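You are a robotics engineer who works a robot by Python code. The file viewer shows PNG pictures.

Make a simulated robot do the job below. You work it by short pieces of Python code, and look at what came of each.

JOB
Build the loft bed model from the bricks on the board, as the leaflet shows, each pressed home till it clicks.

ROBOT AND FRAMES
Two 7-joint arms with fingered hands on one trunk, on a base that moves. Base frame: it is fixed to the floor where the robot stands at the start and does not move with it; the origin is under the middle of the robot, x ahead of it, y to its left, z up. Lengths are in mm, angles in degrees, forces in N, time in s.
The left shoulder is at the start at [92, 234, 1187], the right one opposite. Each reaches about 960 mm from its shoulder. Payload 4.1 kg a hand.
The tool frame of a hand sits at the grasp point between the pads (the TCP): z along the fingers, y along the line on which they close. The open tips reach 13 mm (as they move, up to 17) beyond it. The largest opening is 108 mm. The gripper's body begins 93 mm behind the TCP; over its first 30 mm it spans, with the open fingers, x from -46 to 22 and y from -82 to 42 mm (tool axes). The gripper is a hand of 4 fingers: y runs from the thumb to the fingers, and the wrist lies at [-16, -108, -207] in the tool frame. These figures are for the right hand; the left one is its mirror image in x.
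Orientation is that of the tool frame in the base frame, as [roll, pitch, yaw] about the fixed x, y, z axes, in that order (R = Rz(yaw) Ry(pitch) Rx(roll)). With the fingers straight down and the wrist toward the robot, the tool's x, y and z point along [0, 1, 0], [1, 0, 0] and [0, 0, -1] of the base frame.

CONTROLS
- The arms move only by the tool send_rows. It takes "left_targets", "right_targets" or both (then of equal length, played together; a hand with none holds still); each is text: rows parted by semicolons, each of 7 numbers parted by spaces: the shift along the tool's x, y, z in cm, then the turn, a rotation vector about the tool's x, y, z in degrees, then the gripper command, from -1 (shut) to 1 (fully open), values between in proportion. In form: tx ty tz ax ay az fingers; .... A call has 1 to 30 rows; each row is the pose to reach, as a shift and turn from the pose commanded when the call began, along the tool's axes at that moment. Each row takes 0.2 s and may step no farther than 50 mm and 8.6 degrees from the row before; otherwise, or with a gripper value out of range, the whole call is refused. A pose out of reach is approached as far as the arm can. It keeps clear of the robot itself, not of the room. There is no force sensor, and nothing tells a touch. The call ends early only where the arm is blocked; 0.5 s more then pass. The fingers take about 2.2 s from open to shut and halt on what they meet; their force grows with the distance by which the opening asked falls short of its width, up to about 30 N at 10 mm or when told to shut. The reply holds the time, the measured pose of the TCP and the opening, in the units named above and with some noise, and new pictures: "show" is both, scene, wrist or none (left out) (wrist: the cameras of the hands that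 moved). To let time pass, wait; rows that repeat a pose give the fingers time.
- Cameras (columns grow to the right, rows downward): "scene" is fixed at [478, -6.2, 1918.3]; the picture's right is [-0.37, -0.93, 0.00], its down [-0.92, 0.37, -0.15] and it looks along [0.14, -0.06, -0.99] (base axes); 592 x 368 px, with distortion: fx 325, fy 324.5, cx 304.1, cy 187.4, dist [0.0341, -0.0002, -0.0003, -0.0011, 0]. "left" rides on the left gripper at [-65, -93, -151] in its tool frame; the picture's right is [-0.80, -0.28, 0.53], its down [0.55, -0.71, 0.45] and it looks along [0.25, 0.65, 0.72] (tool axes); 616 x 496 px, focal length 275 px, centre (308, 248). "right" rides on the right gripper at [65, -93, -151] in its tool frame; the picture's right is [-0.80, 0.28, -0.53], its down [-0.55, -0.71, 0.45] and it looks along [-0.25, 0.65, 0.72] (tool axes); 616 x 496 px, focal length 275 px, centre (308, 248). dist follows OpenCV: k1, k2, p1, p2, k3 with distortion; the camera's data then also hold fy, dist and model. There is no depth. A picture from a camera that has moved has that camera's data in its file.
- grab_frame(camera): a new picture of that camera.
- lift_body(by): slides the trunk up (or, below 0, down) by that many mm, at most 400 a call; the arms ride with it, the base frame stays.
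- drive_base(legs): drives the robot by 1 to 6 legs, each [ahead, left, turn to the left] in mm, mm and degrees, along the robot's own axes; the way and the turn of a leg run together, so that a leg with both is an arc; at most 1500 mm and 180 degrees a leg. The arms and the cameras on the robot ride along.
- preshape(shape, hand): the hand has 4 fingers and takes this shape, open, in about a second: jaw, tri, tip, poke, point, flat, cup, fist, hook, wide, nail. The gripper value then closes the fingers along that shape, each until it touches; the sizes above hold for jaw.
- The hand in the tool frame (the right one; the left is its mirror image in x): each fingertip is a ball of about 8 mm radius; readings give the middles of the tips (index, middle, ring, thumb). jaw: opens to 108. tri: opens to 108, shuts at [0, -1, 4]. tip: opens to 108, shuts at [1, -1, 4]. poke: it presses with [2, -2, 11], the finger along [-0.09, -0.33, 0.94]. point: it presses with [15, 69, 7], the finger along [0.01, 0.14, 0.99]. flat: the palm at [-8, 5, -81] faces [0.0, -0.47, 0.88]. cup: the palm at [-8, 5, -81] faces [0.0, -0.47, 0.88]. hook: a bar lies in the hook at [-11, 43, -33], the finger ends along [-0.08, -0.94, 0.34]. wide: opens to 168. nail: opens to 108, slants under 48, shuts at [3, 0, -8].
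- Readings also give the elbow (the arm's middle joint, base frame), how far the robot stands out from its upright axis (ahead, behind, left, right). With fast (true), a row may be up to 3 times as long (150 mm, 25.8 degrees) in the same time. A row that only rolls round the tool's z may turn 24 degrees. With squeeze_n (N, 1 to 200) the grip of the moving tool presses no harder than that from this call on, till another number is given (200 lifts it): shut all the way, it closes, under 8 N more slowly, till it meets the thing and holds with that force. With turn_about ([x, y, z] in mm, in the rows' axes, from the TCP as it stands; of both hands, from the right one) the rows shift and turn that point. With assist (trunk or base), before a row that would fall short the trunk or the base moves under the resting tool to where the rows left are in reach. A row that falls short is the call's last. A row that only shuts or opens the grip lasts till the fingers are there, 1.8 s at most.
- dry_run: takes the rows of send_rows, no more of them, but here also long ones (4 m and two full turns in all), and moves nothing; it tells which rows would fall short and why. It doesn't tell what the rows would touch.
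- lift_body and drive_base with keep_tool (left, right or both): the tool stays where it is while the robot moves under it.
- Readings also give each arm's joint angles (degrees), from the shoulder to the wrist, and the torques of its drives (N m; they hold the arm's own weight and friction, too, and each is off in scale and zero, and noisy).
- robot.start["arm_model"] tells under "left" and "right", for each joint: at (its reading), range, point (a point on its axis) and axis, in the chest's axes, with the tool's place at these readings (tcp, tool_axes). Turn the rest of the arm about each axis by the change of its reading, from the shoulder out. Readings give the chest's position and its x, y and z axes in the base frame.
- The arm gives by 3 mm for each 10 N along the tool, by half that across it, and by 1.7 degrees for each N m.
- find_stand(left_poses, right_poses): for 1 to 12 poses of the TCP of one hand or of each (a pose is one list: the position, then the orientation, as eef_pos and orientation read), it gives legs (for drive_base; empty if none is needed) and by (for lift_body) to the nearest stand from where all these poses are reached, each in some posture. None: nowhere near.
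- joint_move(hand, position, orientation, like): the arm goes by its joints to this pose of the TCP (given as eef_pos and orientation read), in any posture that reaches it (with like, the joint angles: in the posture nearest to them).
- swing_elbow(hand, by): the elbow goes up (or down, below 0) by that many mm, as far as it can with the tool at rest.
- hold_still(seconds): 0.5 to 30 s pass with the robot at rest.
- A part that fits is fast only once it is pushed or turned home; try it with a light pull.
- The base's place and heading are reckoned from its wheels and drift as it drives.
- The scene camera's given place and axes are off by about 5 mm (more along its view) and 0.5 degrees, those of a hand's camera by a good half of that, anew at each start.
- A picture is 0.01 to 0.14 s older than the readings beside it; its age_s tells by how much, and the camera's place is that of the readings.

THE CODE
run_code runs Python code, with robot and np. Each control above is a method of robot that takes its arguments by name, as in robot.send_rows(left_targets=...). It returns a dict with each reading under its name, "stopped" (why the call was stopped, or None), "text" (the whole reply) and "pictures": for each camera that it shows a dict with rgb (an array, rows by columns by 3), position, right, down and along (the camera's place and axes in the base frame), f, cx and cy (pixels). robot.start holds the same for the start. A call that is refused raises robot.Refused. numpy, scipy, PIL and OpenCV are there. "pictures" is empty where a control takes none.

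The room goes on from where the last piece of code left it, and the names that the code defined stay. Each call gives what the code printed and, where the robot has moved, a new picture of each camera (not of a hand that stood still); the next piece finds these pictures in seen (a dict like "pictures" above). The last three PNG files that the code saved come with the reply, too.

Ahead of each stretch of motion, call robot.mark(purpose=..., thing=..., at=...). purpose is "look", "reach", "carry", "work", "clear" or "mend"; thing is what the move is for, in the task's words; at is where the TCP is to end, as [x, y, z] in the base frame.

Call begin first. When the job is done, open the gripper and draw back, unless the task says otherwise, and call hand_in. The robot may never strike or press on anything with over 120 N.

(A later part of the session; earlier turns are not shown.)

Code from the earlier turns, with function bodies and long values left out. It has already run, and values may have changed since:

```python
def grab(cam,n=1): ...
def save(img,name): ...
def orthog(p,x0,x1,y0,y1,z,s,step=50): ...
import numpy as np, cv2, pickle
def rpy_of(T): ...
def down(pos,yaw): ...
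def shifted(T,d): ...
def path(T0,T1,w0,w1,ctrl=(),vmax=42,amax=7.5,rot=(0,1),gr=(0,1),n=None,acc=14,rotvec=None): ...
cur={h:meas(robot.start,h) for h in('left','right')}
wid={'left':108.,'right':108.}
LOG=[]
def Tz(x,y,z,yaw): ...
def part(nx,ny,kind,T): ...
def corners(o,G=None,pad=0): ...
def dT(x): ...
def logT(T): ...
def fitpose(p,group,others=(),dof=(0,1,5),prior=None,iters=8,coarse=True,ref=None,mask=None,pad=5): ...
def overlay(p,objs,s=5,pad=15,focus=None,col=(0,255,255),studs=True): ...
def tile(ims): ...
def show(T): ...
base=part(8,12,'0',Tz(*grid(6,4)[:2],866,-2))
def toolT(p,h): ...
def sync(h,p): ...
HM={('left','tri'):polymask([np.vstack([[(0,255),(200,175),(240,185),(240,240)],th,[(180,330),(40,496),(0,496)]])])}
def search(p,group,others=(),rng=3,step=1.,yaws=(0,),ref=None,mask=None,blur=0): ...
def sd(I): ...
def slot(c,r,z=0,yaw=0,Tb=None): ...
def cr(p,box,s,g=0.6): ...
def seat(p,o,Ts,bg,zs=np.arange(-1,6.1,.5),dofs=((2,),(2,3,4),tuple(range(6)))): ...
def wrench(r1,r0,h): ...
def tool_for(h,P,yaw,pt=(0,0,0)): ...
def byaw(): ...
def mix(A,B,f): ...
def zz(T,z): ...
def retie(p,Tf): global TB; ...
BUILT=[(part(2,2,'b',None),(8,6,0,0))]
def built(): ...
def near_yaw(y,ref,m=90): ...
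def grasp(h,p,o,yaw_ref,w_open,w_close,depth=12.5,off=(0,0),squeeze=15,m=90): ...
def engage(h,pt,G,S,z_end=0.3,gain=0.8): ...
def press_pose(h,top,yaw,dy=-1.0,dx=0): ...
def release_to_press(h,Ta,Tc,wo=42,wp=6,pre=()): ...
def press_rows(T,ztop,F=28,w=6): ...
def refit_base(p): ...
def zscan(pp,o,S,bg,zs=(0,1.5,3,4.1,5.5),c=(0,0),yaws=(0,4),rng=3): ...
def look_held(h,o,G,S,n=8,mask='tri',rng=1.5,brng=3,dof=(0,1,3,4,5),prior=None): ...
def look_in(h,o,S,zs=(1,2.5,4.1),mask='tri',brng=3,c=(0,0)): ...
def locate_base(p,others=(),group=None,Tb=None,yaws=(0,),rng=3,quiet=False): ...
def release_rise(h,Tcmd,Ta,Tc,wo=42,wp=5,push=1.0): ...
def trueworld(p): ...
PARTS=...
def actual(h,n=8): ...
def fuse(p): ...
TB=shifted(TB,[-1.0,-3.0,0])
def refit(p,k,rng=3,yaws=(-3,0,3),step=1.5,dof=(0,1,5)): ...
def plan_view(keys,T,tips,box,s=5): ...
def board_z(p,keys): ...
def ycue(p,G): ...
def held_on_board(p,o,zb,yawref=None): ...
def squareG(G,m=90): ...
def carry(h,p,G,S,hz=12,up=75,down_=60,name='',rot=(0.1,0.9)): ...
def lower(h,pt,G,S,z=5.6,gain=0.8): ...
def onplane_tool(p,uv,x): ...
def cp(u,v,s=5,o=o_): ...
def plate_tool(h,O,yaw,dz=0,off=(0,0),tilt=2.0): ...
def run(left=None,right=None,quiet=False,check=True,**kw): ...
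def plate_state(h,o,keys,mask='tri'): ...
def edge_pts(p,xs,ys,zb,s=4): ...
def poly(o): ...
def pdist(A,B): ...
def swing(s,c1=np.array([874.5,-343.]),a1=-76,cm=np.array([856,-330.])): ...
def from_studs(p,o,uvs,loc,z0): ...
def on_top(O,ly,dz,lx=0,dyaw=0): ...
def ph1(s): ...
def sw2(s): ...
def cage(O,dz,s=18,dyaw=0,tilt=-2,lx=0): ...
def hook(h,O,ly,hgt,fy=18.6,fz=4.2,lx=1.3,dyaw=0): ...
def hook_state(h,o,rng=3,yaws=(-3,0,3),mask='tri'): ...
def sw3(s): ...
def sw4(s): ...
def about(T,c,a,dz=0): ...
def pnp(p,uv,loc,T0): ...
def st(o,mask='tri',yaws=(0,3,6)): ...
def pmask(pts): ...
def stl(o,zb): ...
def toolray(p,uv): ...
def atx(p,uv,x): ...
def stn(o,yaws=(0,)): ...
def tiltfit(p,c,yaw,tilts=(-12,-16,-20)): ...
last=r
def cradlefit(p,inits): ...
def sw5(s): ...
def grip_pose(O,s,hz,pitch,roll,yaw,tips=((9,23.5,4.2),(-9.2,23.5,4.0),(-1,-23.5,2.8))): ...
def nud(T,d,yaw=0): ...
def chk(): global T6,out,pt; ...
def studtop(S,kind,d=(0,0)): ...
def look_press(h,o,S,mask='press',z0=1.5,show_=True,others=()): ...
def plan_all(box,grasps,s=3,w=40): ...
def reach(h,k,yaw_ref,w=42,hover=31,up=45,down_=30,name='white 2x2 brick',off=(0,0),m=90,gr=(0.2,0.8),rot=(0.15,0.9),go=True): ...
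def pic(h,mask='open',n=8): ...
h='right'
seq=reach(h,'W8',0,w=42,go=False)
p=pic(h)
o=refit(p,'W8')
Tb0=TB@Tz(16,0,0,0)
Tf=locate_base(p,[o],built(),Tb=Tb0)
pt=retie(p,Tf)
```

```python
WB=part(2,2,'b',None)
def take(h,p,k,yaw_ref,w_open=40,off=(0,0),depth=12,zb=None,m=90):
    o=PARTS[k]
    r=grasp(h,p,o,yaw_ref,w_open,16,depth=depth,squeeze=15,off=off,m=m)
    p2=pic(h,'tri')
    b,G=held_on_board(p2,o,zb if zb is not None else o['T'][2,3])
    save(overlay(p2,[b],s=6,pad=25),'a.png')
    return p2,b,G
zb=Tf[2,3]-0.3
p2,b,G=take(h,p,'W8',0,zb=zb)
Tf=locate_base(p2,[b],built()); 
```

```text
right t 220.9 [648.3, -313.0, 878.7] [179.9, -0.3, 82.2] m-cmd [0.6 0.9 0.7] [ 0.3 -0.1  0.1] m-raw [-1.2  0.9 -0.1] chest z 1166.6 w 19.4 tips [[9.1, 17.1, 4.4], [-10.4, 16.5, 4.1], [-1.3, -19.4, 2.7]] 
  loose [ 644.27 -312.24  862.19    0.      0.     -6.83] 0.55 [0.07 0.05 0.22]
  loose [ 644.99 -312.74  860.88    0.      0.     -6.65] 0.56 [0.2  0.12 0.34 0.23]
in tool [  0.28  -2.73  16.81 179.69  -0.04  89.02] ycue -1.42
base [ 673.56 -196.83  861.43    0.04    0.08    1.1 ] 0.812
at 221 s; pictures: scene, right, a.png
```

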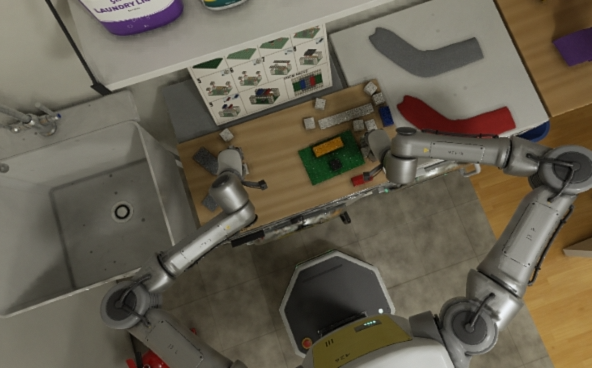

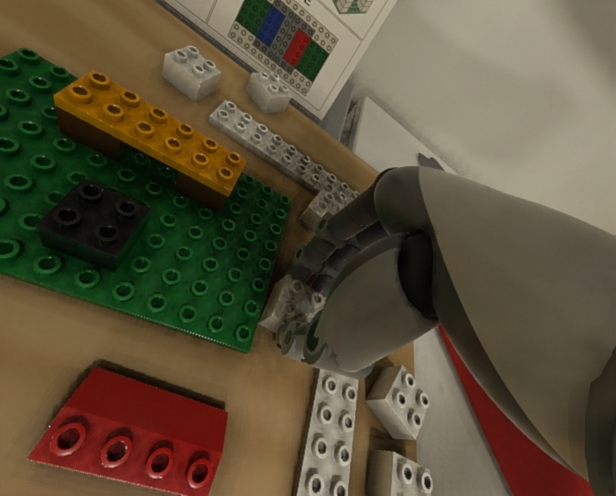

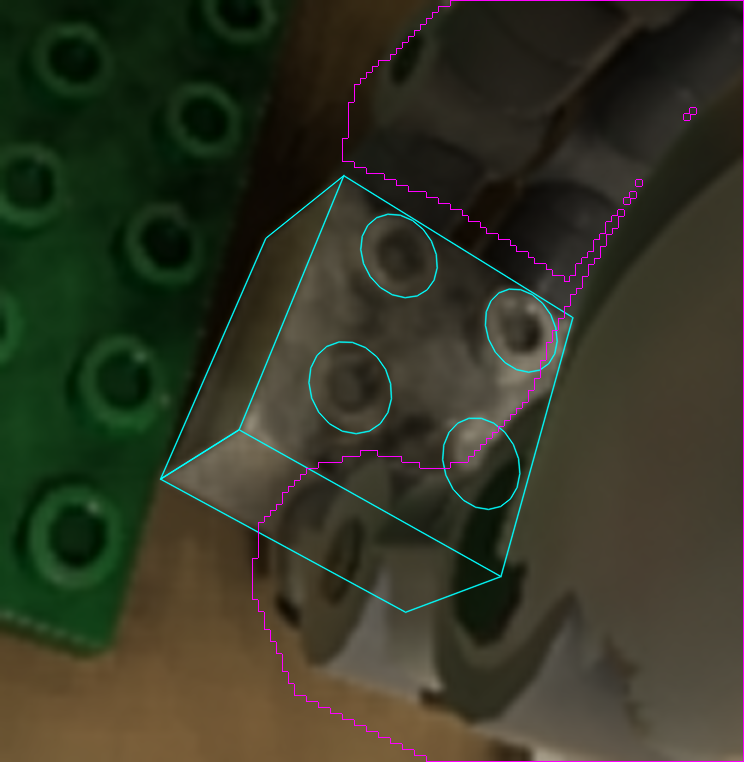

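```python
b,G=held_on_board(p2,b,Tf[2,3]); retie(p2,Tf)
T5,I,e=fitpose(p2,[b],[base],dof=(0,1,3,4,5),coarse=False,iters=10); G5=np.linalg.inv(toolT(p2,h))@T5; print('5dof',show(G5),round(e,2),ycue(p2,G5))
G=squareG(G); S=(11,7,0,0)
r=carry(h,p2,G,S,up=55,down_=45,name='white 2x2 brick')
pt,Tp,Gn=look_held(h,WB,G,S)
save(overlay(pt,[base,dict(WB,T=Tp)],s=5,pad=20,focus=[dict(WB,T=Tp)]),'a.png')
```

```text
loose [ 644.68 -312.53  861.43    0.      0.     -6.77] 0.56 [0.07 0.05 0.22]
  loose [ 644.83 -312.63  861.18    0.      0.     -6.72] 0.56 [0.2  0.12 0.33 0.22]
in tool [  0.04  -2.28  17.57 179.69  -0.04  88.96] ycue -0.97
5dof [  0.15  -2.77  17.57 179.97  -1.85  89.08] 0.6 -1.03
right t 222.8 [724.9, -276.8, 898.9] [-179.9, 0.1, 90.1] m-cmd [-0.5 -0.8  2.3] [-0.4  0.1  0. ] m-raw [-2.8 -0.3  2.6] chest z 1171.2 w 19.1 tips [[9.7, 16.0, 3.8], [-8.7, 17.0, 3.7], [-1.3, -19.4, 2.7]] 
base [ 674.61 -196.67  863.19    0.05   -0.11    1.15] 0.752
tool [ 724.72 -276.59  897.51 -179.73    0.1    90.17] tool-cmd [-0.63 -0.56  0.93]
part 0.72 in tool [   0.61   -2.39   17.57 -178.86   -2.57   87.7 ] ycue -0.32
ERR [-1.96 -0.29 12.94  1.01  2.85  1.29]  with old G [-1.87 -0.86 12.95 -0.41  0.31  0.06]
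at 223 s; pictures: scene, right, a.png
```

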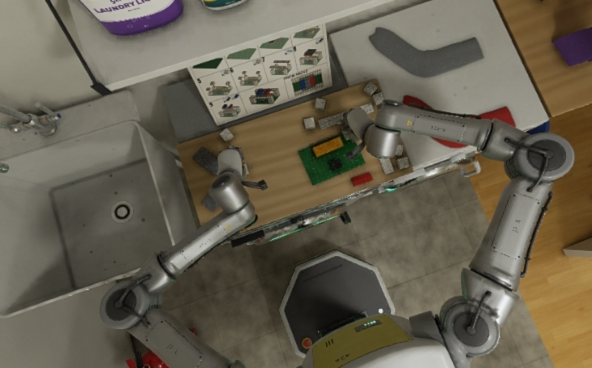

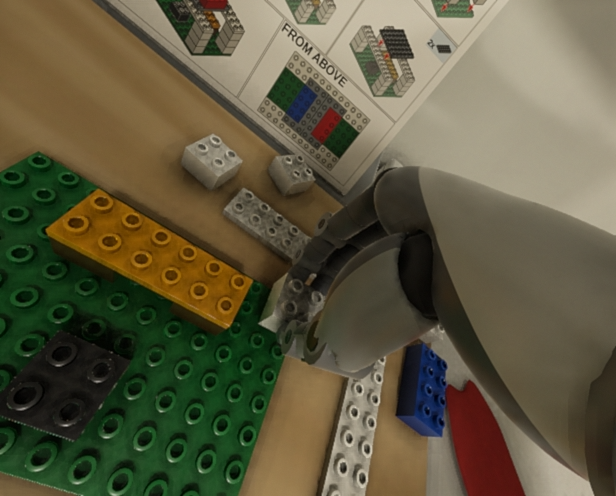

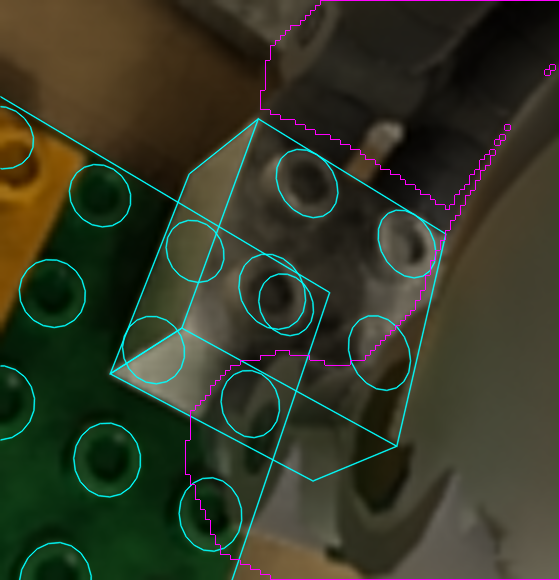

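```python
def place(h,pt,o,Gn,S,mask='tri',tol=1.3,dof=(0,1,3,4,5)):
    r=lower(h,pt,Gn,S,z=5.8)
    pt,Tp,G2=look_held(h,o,Gn,S,mask=mask,dof=dof)
    err=logT(np.linalg.inv(slot(*S))@Tp)
    if np.hypot(err[0],err[1])>tol+0.7 or err[2]<4.2:
        print('HOLD: error too large'); save(overlay(pt,[dict(o,T=Tp)],s=6,pad=25),'a.png'); return pt,Tp,G2,None
    r0=last; Gm=mix(Gn,G2,0.6)
    r=engage(h,pt,Gm,slot(*S),z_end=0.0,gain=0.75)
    print('force',wrench(last,r0,h))
    pt,out=look_in(h,o,S,mask=mask)
    save(overlay(pt,[dict(o,T=out[2.5])],s=6,pad=25),'a.png')
    return pt,Tp,Gm,out
pt,Tp,Gm,out=place(h,pt,WB,Gn,S)
```

```text
right t 223.8 [725.7, -275.4, 890.5] [177.3, 0.8, 88.8] m-cmd [0.1 0.7 0. ] [ 0.2 -0.1 -0.1] m-raw [-2.8  0.6  1.2] chest z 1171.3 w 19.1 tips [[9.6, 16.3, 4.5], [-10.4, 16.9, 4.2], [-1.6, -18.8, 2.8]] 
base [ 674.05 -197.09  862.82   -0.03   -0.      1.13] 0.751
tool [ 725.7  -275.28  889.46  177.34    0.7    88.89] tool-cmd [ 0.13  0.86 -1.01]
part 0.63 in tool [   0.23   -2.42   17.58 -179.59   -3.17   88.46] ycue -0.57
ERR [ 0.5   0.89  4.79 -0.35  0.53 -0.71]  with old G [ 0.55  1.27  4.79  0.33 -0.06  0.06]
right t 225.1 [726.3, -276.2, 886.8] [177.0, 0.8, 88.8] m-cmd [ 1.  -0.1  2.1] [-0.2 -0.1 -0.4] m-raw [-1.8  0.6  2.3] chest z 1171.3 w 19.8 tips [[9.5, 18.4, 5.2], [-9.7, 18.4, 5.3], [-1.6, -18.8, 2.8]] 
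force [-2.3 -0.7 -6.7]
base [ 673.51 -196.62  862.73    0.08   -0.08    1.11] 0.751
tool [ 726.09 -275.64  887.05  177.      0.86   88.84]
   [ 4.98 -0.9   1.    0.5   0.23 -1.01] 0.626 in tool [-0.5  1.  19.1] ycue 2.02
   [ 3.21 -0.3   2.5   0.32  2.14 -1.42] 0.659 in tool [-0.  -0.7 17.5] ycue 0.68
   [ 2.59  0.12  4.1  -0.26  1.13 -1.63] 0.689 in tool [ 0.4 -1.3 15.9] ycue -0.23
at 225 s; pictures: scene, right, a.png
```

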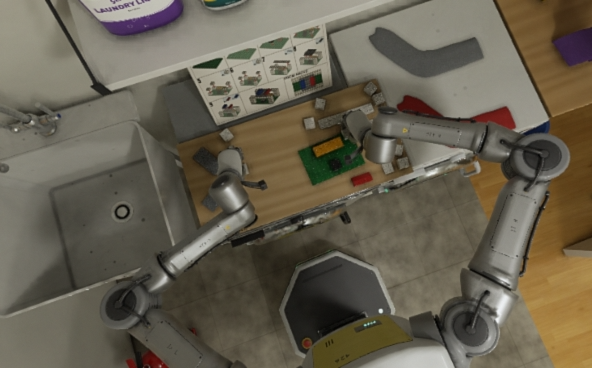

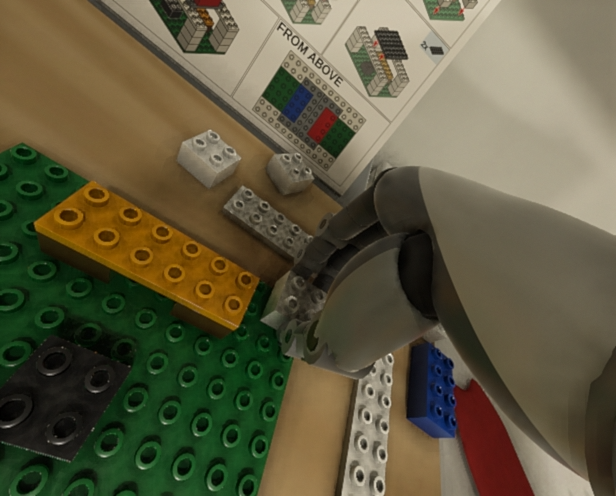

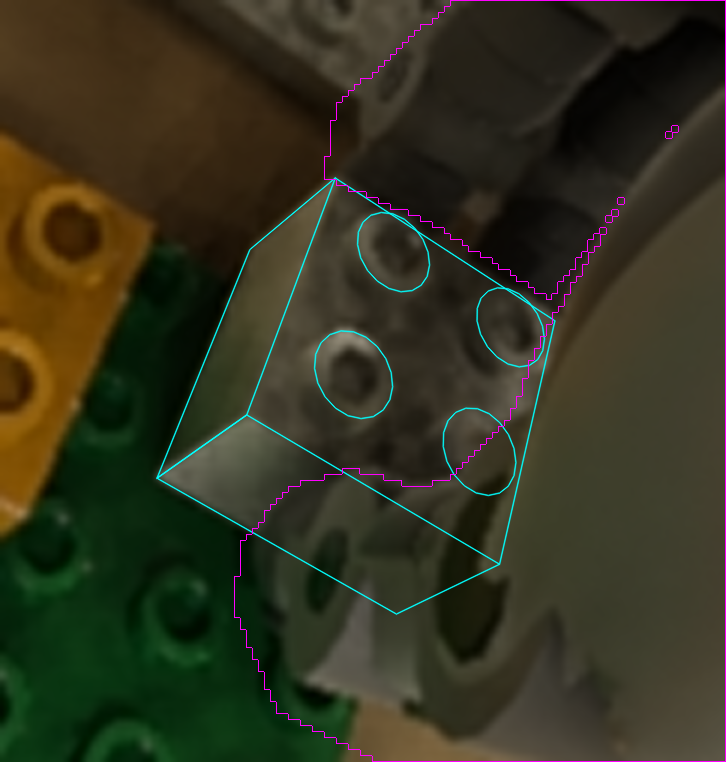

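```python
T=cur[h]
r=run(right=[(nud(T,[-0.8,0,0.8],0.5),16),(nud(T,[-2.0,0,0.9],1.1),16),(nud(T,[-3.0,0,0.6],1.4),16),(nud(T,[-3.4,0,0.0],1.4),16)])
pt,out=look_in(h,WB,S)
print(pt['tips'][[0,1,3]])
save(overlay(pt,[dict(WB,T=out[2.5])],s=6,pad=25),'a.png')
```

```text
right t 226.4 [722.1, -275.2, 886.2] [176.9, 0.9, 90.1] m-cmd [0.2 0.9 1.5] [-0.3 -0.2 -0.5] m-raw [-2.6  1.6  1.7] chest z 1171.3 w 20.1 tips [[9.3, 16.4, 4.7], [-8.6, 17.5, 4.0], [-1.6, -18.8, 2.8]] 
base [ 671.5  -196.45  862.45   -0.01   -0.05    1.81] 0.769
tool [ 722.48 -275.8   885.58  177.      0.89   90.12]
   [0.15 0.14 1.   0.69 0.62 0.4 ] 0.674 in tool [ 1.3 -1.3 17.5] ycue 0.52
   [-0.69  0.62  2.5   0.51  0.4   0.22] 0.68 in tool [ 1.7 -2.  16. ] ycue -0.39
   [-1.62  1.14  4.1   0.39  0.28 -0.07] 0.659 in tool [ 2.2 -2.9 14.3] ycue -1.37
[[  9.3  16.4   4.7]
 [ -8.6  17.5   4. ]
 [ -1.6 -18.8   2.8]]
at 227 s; pictures: scene, right, a.png
```

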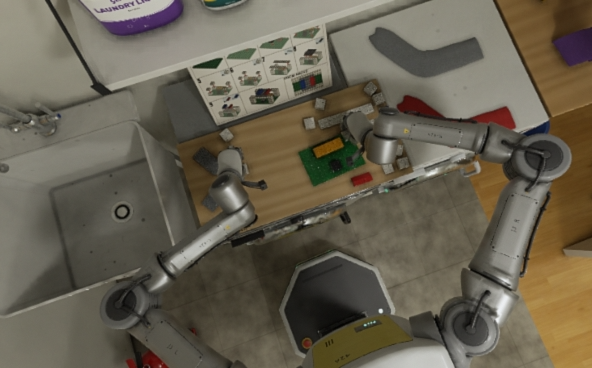

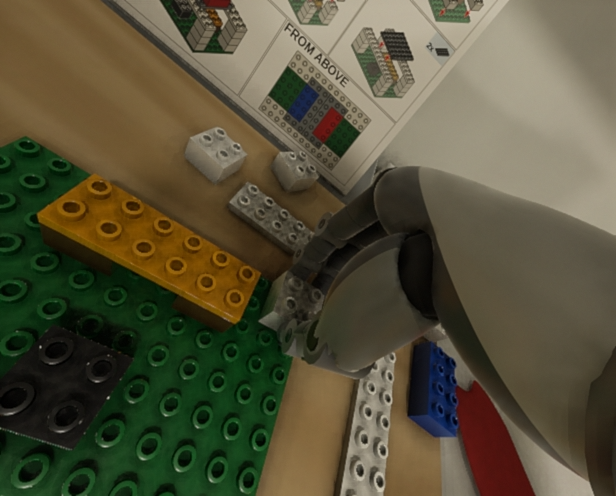

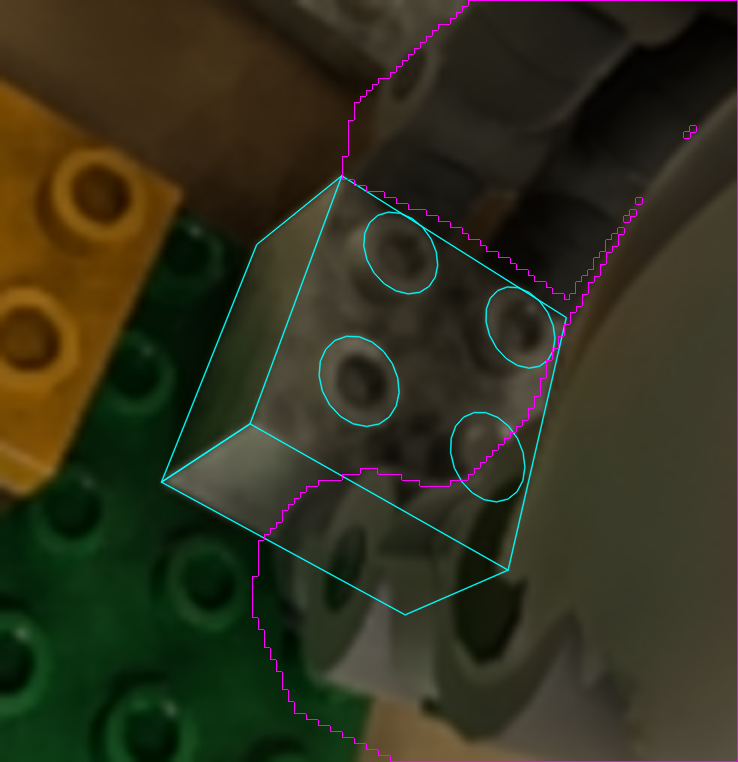

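```python
def release_press(h,pt,o,S,name='white 2x2 brick',F=30,dy=6.0,dx=0,look=True,yaw=None,d=(0,0),wo=40):
    Ta=toolT(pt,h); cur[h]=shifted(Ta,[0,0,-1.5])
    top=studtop(S,o['kind'],d); yaw=byaw() if yaw is None else yaw; Tc=press_pose(h,top+[0,0,2.5],yaw,dy=dy,dx=dx)
    robot.mark(purpose='work',thing=name,at=list(press_pose(h,top,yaw,dy=dy,dx=dx)[:3,3]))
    r=release_rise(h,cur[h],Ta,Tc,push=0,wo=wo); rf=last
    pt,o3=look_press(h,o,S,z0=2.5,show_=False)
    e=logT(np.linalg.inv(slot(*S))@o3[2])
    return pt,o3,rf
def press(h,pt,o,S,F=30,dy=6.0,dx=0,yaw=None,d=(0,0),rf=None):
    rf=last; sync(h,pt); top=studtop(S,o['kind'],d); yaw=byaw() if yaw is None else yaw
    Tc=press_pose(h,top,yaw,dy=dy,dx=dx); Tp0=zz(mix(cur[h],Tc,0.9),cur[h][2,3]); z0=Tc[2,3]
    rows=press_rows(Tp0,top[2],F,5)
    r=run(**{h:rows+[(zz(Tp0,z0-5),5),(zz(Tp0,z0+1),5),(zz(Tp0,z0+6),5)]})
    return look_press(h,o,S,z0=0.5)
pt,o3,rf=release_press(h,pt,WB,S)
save(overlay(pt,[dict(WB,T=o3[0])],s=6,pad=25),'a.png')
```

```text
right t 230.1 [716.1, -276.6, 912.6] [-179.9, -0.3, 92.1] m-cmd [ 0.1 -1.5  2.3] [0.3 0.1 0.3] m-raw [-2.2 -0.4  1.8] chest z 1171.2 w 5.2 tips [[9.0, 9.5, 4.0], [-8.2, 9.6, 3.9], [1.3, -12.1, 2.9]] 
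base [ 670.3  -197.78  862.71   -0.01   -0.05    2.89] 0.755
tool [ 716.11 -276.4   911.04 -179.81   -0.3    92.11] tips [[9.0, 9.5, 4.0], [-8.2, 9.6, 3.9], [1.3, -12.1, 2.9]]
  seat (2,) [0.   0.   1.89 0.   0.   0.  ] 0.715 [0.1]
  seat (2, 3, 4) [ 0.    0.   -0.05 -0.68  6.77  0.  ] 0.818 [0.18 0.2  0.43]
  seat (0, 1, 2, 3, 4, 5) [-0.1   0.24  0.26 -0.29  6.56  0.11] 0.818 [0.16 0.14 0.31 0.35 0.44 0.22]
at 230 s; pictures: scene, right, a.png
```

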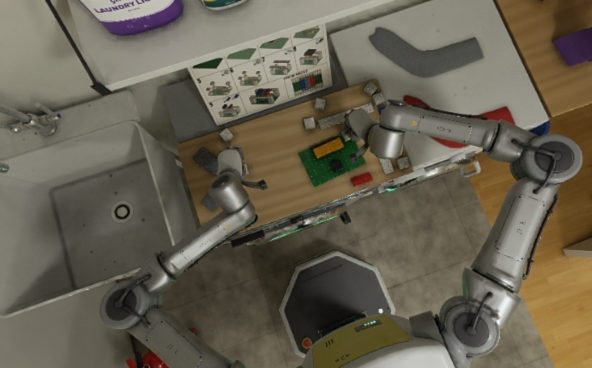

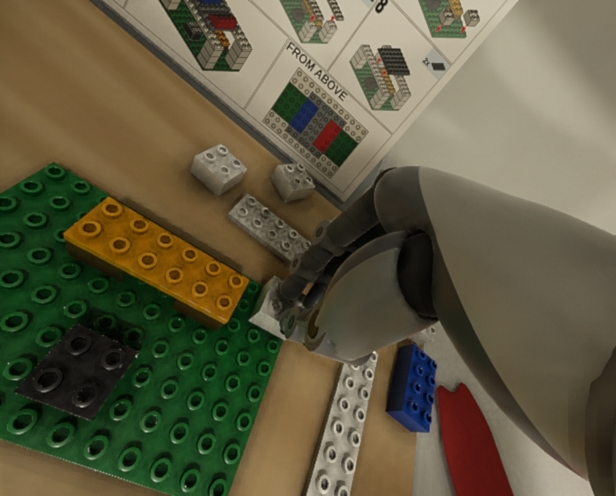

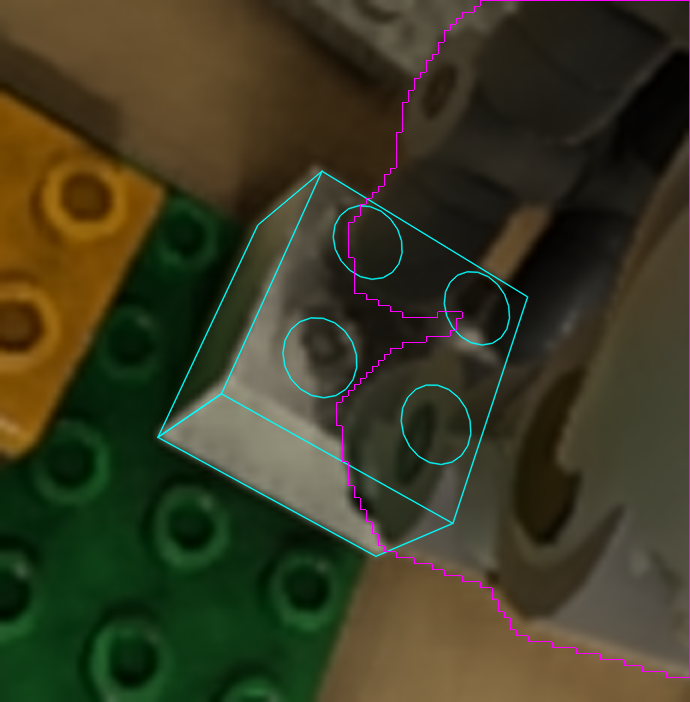

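```python
save(tile([overlay(pt,[dict(WB,T=o3[2])],s=8,pad=18),overlay(pt,[dict(WB,T=slot(*S))],s=8,pad=18)]),'a.png')
save(cr(pt,(235,255,335,355),10),'b.png')
for z,pi_ in ((1.9,6.7),(2.5,4),(3,0),(4.1,0)):
    T0=search(pt,[dict(WB,T=slot(*S)@dT([0,0,z,0,pi_,0]))],[base]+built(),rng=2,step=1)
    T,I,e=fitpose(pt,[dict(WB,T=T0)],[base]+built(),dof=(0,1,3,4,5),coarse=False,iters=10); print(logT(np.linalg.inv(slot(*S))@T).round(2),round(e,3))
```

```text
[-0.74  0.56  1.99 -0.59  6.2   0.1 ] 0.818
[-1.02  0.79  2.57 -0.36  6.35  0.11] 0.815
[-1.09  0.79  3.   -0.64  5.76  0.02] 0.818
[-1.51  1.1   4.1  -0.52  5.55  0.09] 0.817
at 230 s; pictures: a.png, b.png
```

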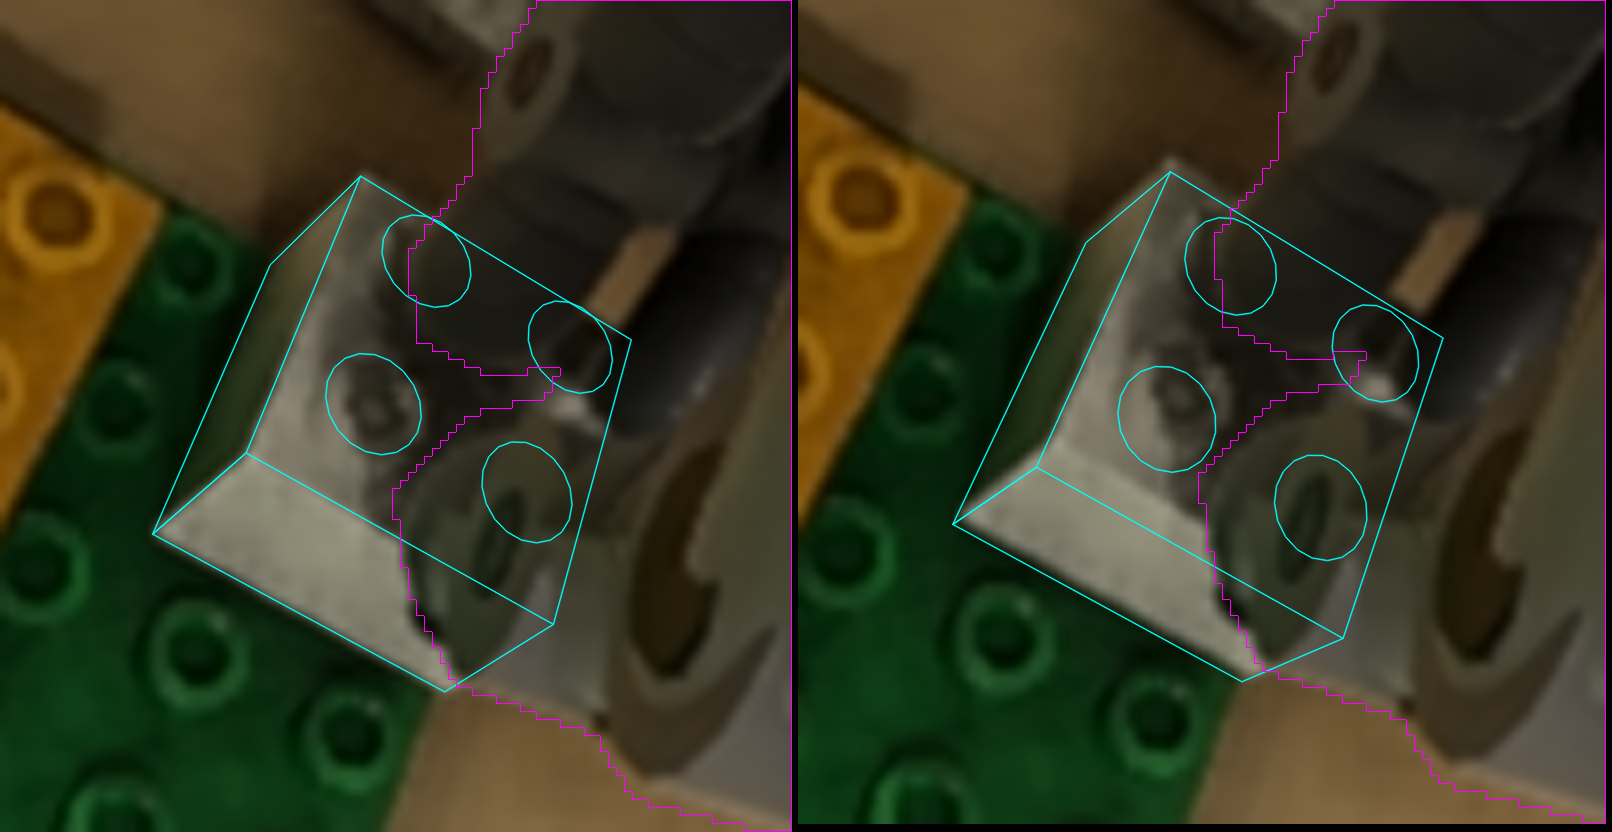

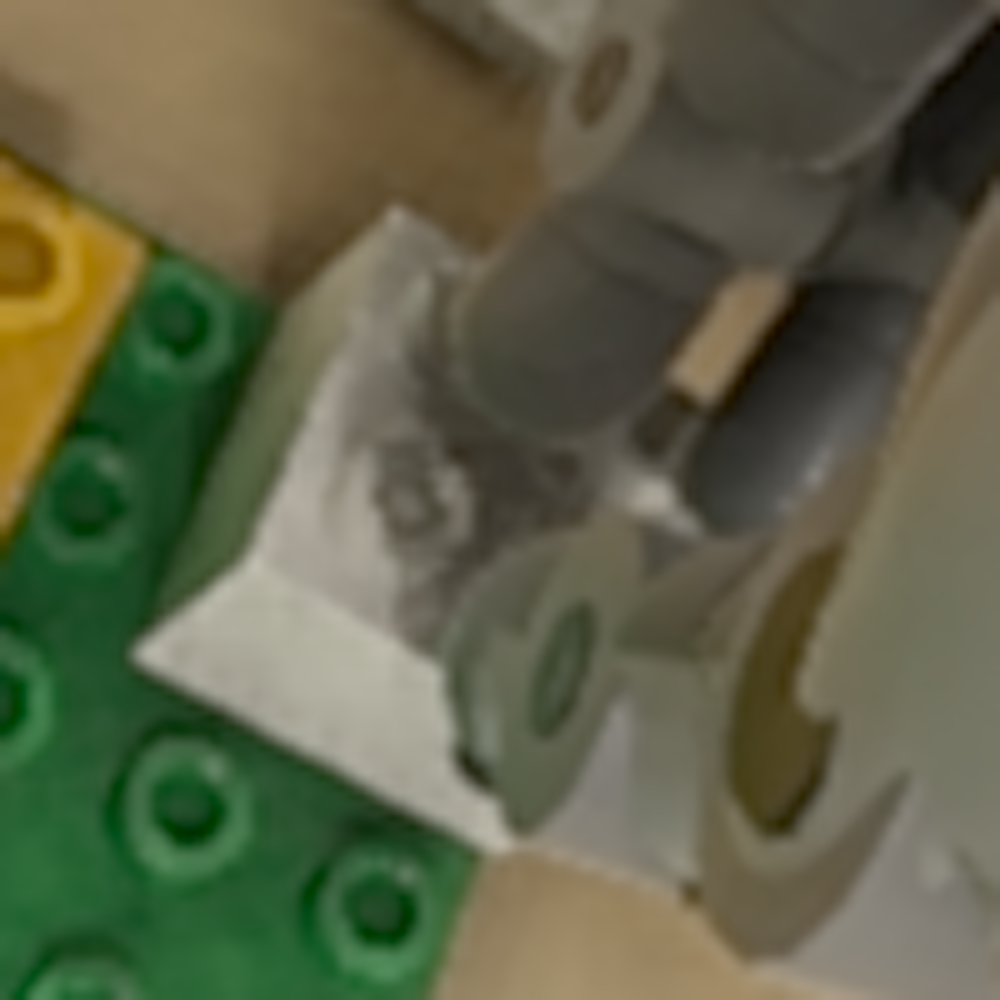

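```python
pt,o3=press(h,pt,WB,S,F=32,dy=10.5)
print([ (l[1]['clock'],l[1]['right_eef_pos']) for l in LOG[-2:]])
save(overlay(pt,[dict(WB,T=slot(*S))],s=8,pad=18),'a.png')
```

```text
right t 232.7 [712.3, -276.1, 910.0] [179.8, 0.2, 92.6] m-cmd [ 0.1 -0.3  2.2] [-0.2 -0.2 -0.2] m-raw [-2.1 -0.4  2.5] chest z 1171.2 w 6.7 tips [[10.6, 12.2, 4.8], [-10.2, 10.8, 5.1], [1.3, -12.1, 2.9]] 
base [ 672.7  -198.59  863.26   -0.04   -0.12    3.39] 0.738
tool [ 712.11 -275.35  907.56  179.95    0.14   92.57] tips [[10.6, 12.2, 4.8], [-10.2, 10.8, 5.1], [1.3, -12.1, 2.9]]
  seat (2,) [ 0.   -0.    0.03  0.    0.   -0.  ] 0.754 [0.13]
  seat (2, 3, 4) [ 0.   -0.   -0.62 -0.63  1.18 -0.  ] 0.766 [0.46 0.5  0.53]
  seat (0, 1, 2, 3, 4, 5) [-0.24  0.36 -2.1   1.73  2.96 -0.29] 0.779 [0.06 0.14 0.45 0.62 0.56 0.29]
[(230.1, [716.1, -276.6, 912.6]), (232.7, [712.3, -276.1, 910.0])]
at 233 s; pictures: scene, right, a.png
```

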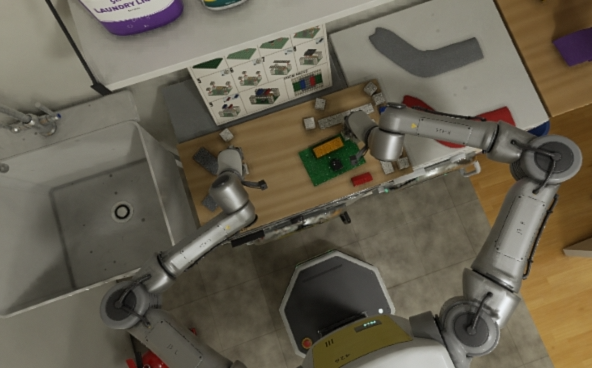

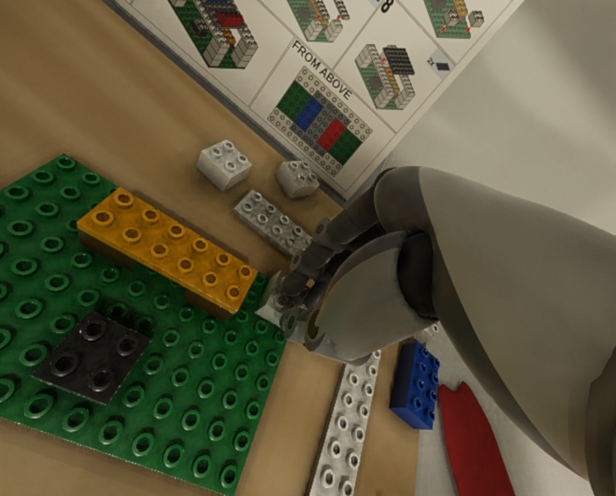

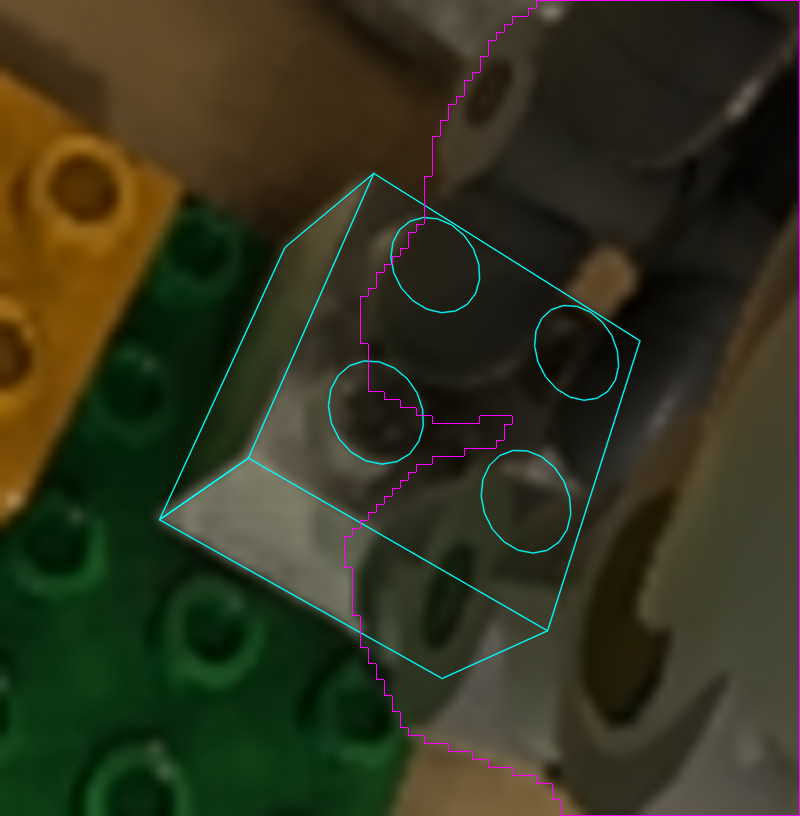

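```python
BUILT.append((WB,S)); PARTS.pop('W8')
sync(h,pt)
r=reach('right','W11',-33,w=40,up=25,off=(-2.5,0),gr=(0.3,0.85))
pR=pic('right'); o=refit(pR,'W11'); refit(pR,'W12'); 
Tf=locate_base(pR,[o],built()); ptR=retie(pR,Tf)
seat(ptR,WB,slot(*S),[base]+built()[:-1])
save(overlay(pR,[PARTS['W11'],PARTS['W12']],s=5,pad=25),'a.png')
pL=pic('left'); refit(pL,'W2',rng=3); print(pL['tips'].round(1).tolist())
save(overlay(pL,[PARTS['W2']],s=5,pad=25),'b.png')
```

```text
right t 235.2 [613.9, -404.6, 907.9] [179.9, -0.2, 56.3] m-cmd [-1.4  0.  -1.1] [ 0.1 -0.2  0. ] m-raw [-4.1  0.7 -1.1] chest z 1171.4 w 38.9 tips [[8.8, 27.7, 3.9], [-9.1, 27.7, 4.1], [-1.9, -28.2, 2.3]] 
W11  loose [ 612.2  -406.79  862.      0.      0.    -33.07] 0.73 [0.05 0.04 0.18]
W12  loose [ 563.58 -405.77  862.      0.      0.     -6.96] 0.84 [0.02 0.03 0.11]
base [ 670.48 -197.36  863.18    0.29    0.01    3.46] 0.836
  seat (2,) [ 0.  0. -0.  0.  0.  0.] 0.838 [0.02]
  seat (2, 3, 4) [ 0.    0.    0.25  0.09 -0.88  0.  ] 0.845 [0.04 0.05 0.11]
  seat (0, 1, 2, 3, 4, 5) [-0.82 -0.22  1.05 -0.19 -0.63 -0.39] 0.849 [0.09 0.04 0.09 0.11 0.11 0.08]
W2  loose [745.62  92.75 861.     0.     0.    -5.49] 0.82 [0.02 0.03 0.12]
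[[-9.4, 29.7, 3.0], [9.4, 30.1, 3.9], [27.0, -8.1, -59.6], [1.7, -29.9, 3.3]]
at 235 s; pictures: scene, right, a.png, b.png
```

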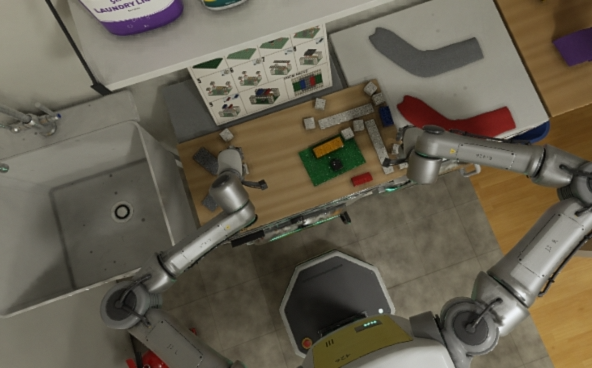

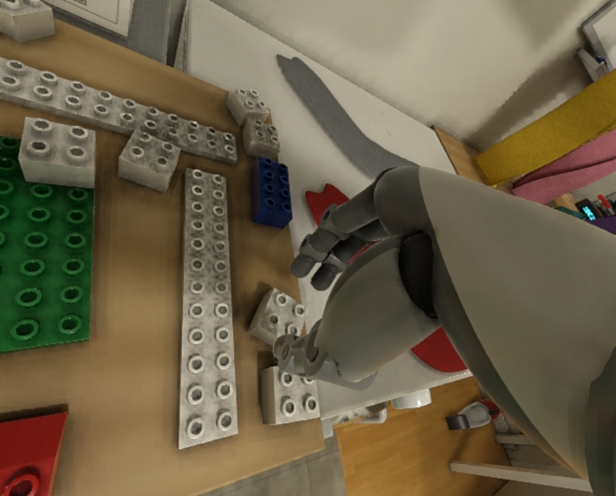

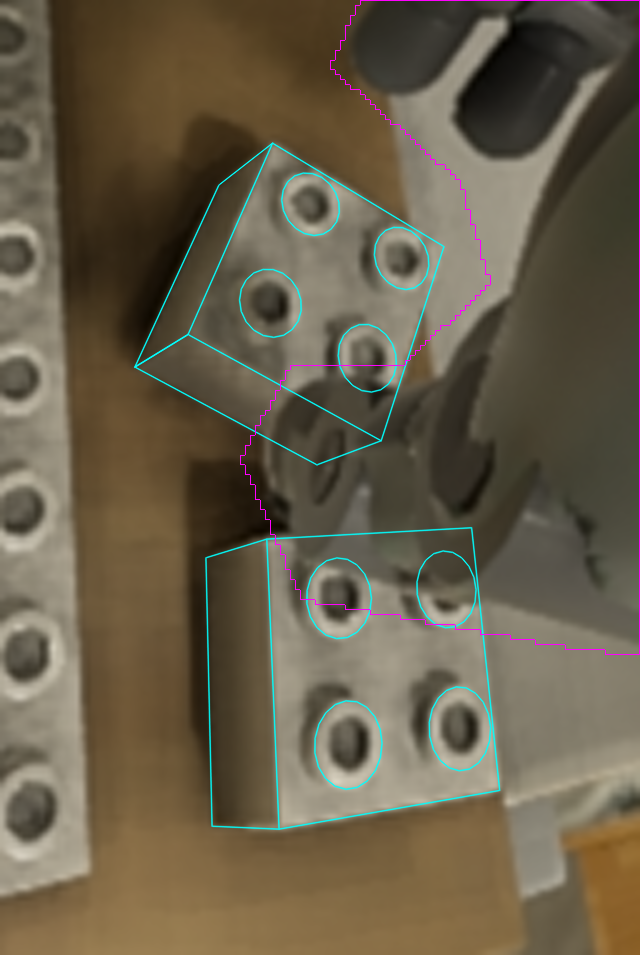

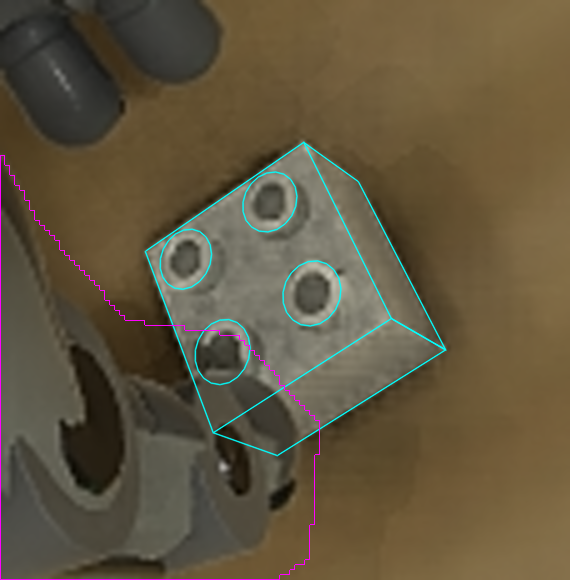

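```python
h='left'
robot.mark(purpose='reach',thing='white 2x2 brick',at=list(PARTS['W2']['T'][:3,3]+[0,0,16]))
r=grasp(h,pL,PARTS['W2'],0,42,16,depth=12,squeeze=15)
p2=pic(h,'tri')
zb=board_z(p2,['G1','W1'])
b,G=held_on_board(p2,PARTS['W2'],zb)
T5,I,e=fitpose(p2,[b],[],dof=(0,1,3,4,5),coarse=False,iters=10); G5=np.linalg.inv(toolT(p2,h))@T5; print('5dof',show(G5),round(e,2),ycue(p2,G5))
save(overlay(p2,[b],s=6,pad=25),'a.png')
```

```text
left t 237.4 [747.3, 94.0, 877.4] [179.8, 0.0, 84.5] m-cmd [1.7 1.3 0.4] [-0.  -0.2 -0. ] m-raw [ 1.1 -0.6  2.4] chest z 1170.8 w 25.0 tips [[-8.8, 17.7, 4.7], [9.3, 19.0, 4.4], [0.7, -25.0, 2.8]] 
board z 862.98 0.18
  loose [741.74  93.44 862.98   0.     0.    -8.24] 0.69 [0.04 0.04 0.17]
  loose [742.84  93.84 861.46   0.     0.    -8.23] 0.7 [0.1  0.07 0.15 0.16]
in tool [ -0.52  -4.1   14.55 179.93  -0.17  92.71] ycue -0.74
5dof [  -0.31   -4.13   14.55 -179.08   -0.45   92.3 ] 0.69 -0.72
at 237 s; pictures: scene, left, a.png
```

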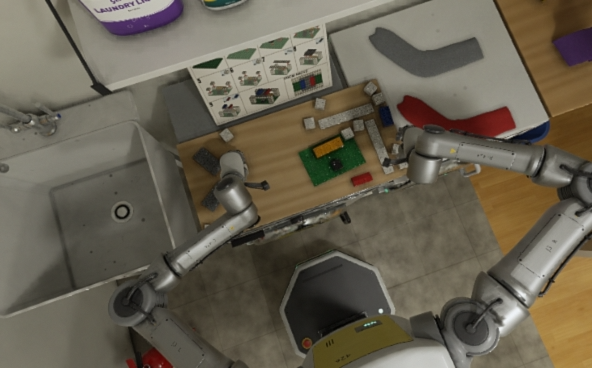

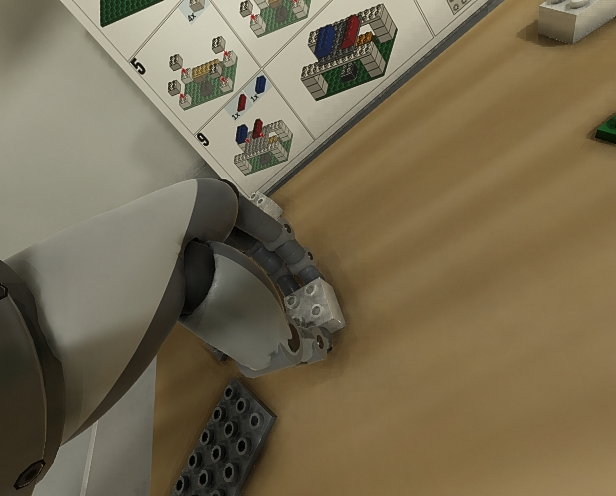

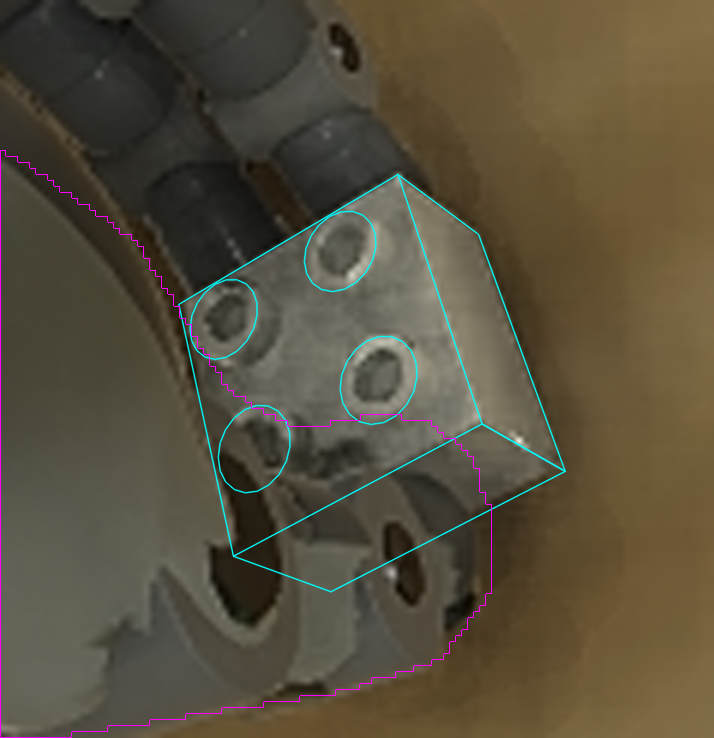

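```python
refit(p2,'G2'); zb=board_z(p2,['G2'])
zb=(zb+861.46)/2
b,G=held_on_board(p2,b,zb)
G=squareG(G); S=(1,7,0,0); PARTS.pop('W2')
r=carry(h,p2,G,S,up=50,down_=45,name='white 2x2 brick')
pt,Tp,Gn=look_held(h,WB,G,S,brng=5,rng=3)
print(pt['tips'][[0,1,3]])
save(overlay(pt,built()+[dict(WB,T=Tp)],s=4,pad=20),'a.png')
```

```text
G2  loose [696.08 202.03 862.     0.     0.   -57.59] 0.74 [0.02 0.02 0.04]
board z 860.85 0.77
  loose [743.06  93.91 861.16   0.     0.    -8.28] 0.7 [0.03 0.04 0.16]
  loose [743.29  94.02 860.82   0.     0.    -8.32] 0.71 [0.1  0.07 0.14 0.15]
in tool [  0.08  -2.84  16.38 179.93  -0.17  92.75] ycue 0.52
left t 240.0 [717.0, -114.3, 895.3] [179.8, 0.3, 96.5] m-cmd [ 0.7  0.1 -0.1] [-0.4 -0.1  0.3] m-raw [-1.1 -1.2  1.3] chest z 1167.7 w 20.9 tips [[-9.2, 17.7, 4.0], [8.4, 18.3, 3.4], [1.4, -19.0, 1.8]] 
base [ 673.3  -195.7   860.98   -0.1    -0.18    3.57] 0.742
tool [ 716.47 -114.11  896.14  179.98    0.16   96.52] tool-cmd [0.13 0.3  0.75]
part 0.71 in tool [ -0.3   -0.45  16.39 178.65  -1.76  92.73] ycue 0.44
ERR [-0.26 -1.61 12.75 -1.51  1.73  0.23]  with old G [-2.67 -1.36 12.76 -0.23  0.14  0.2 ]
[[ -9.2  17.7   4. ]
 [  8.4  18.3   3.4]
 [  1.4 -19.    1.8]]
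at 240 s; pictures: scene, left, a.png
```

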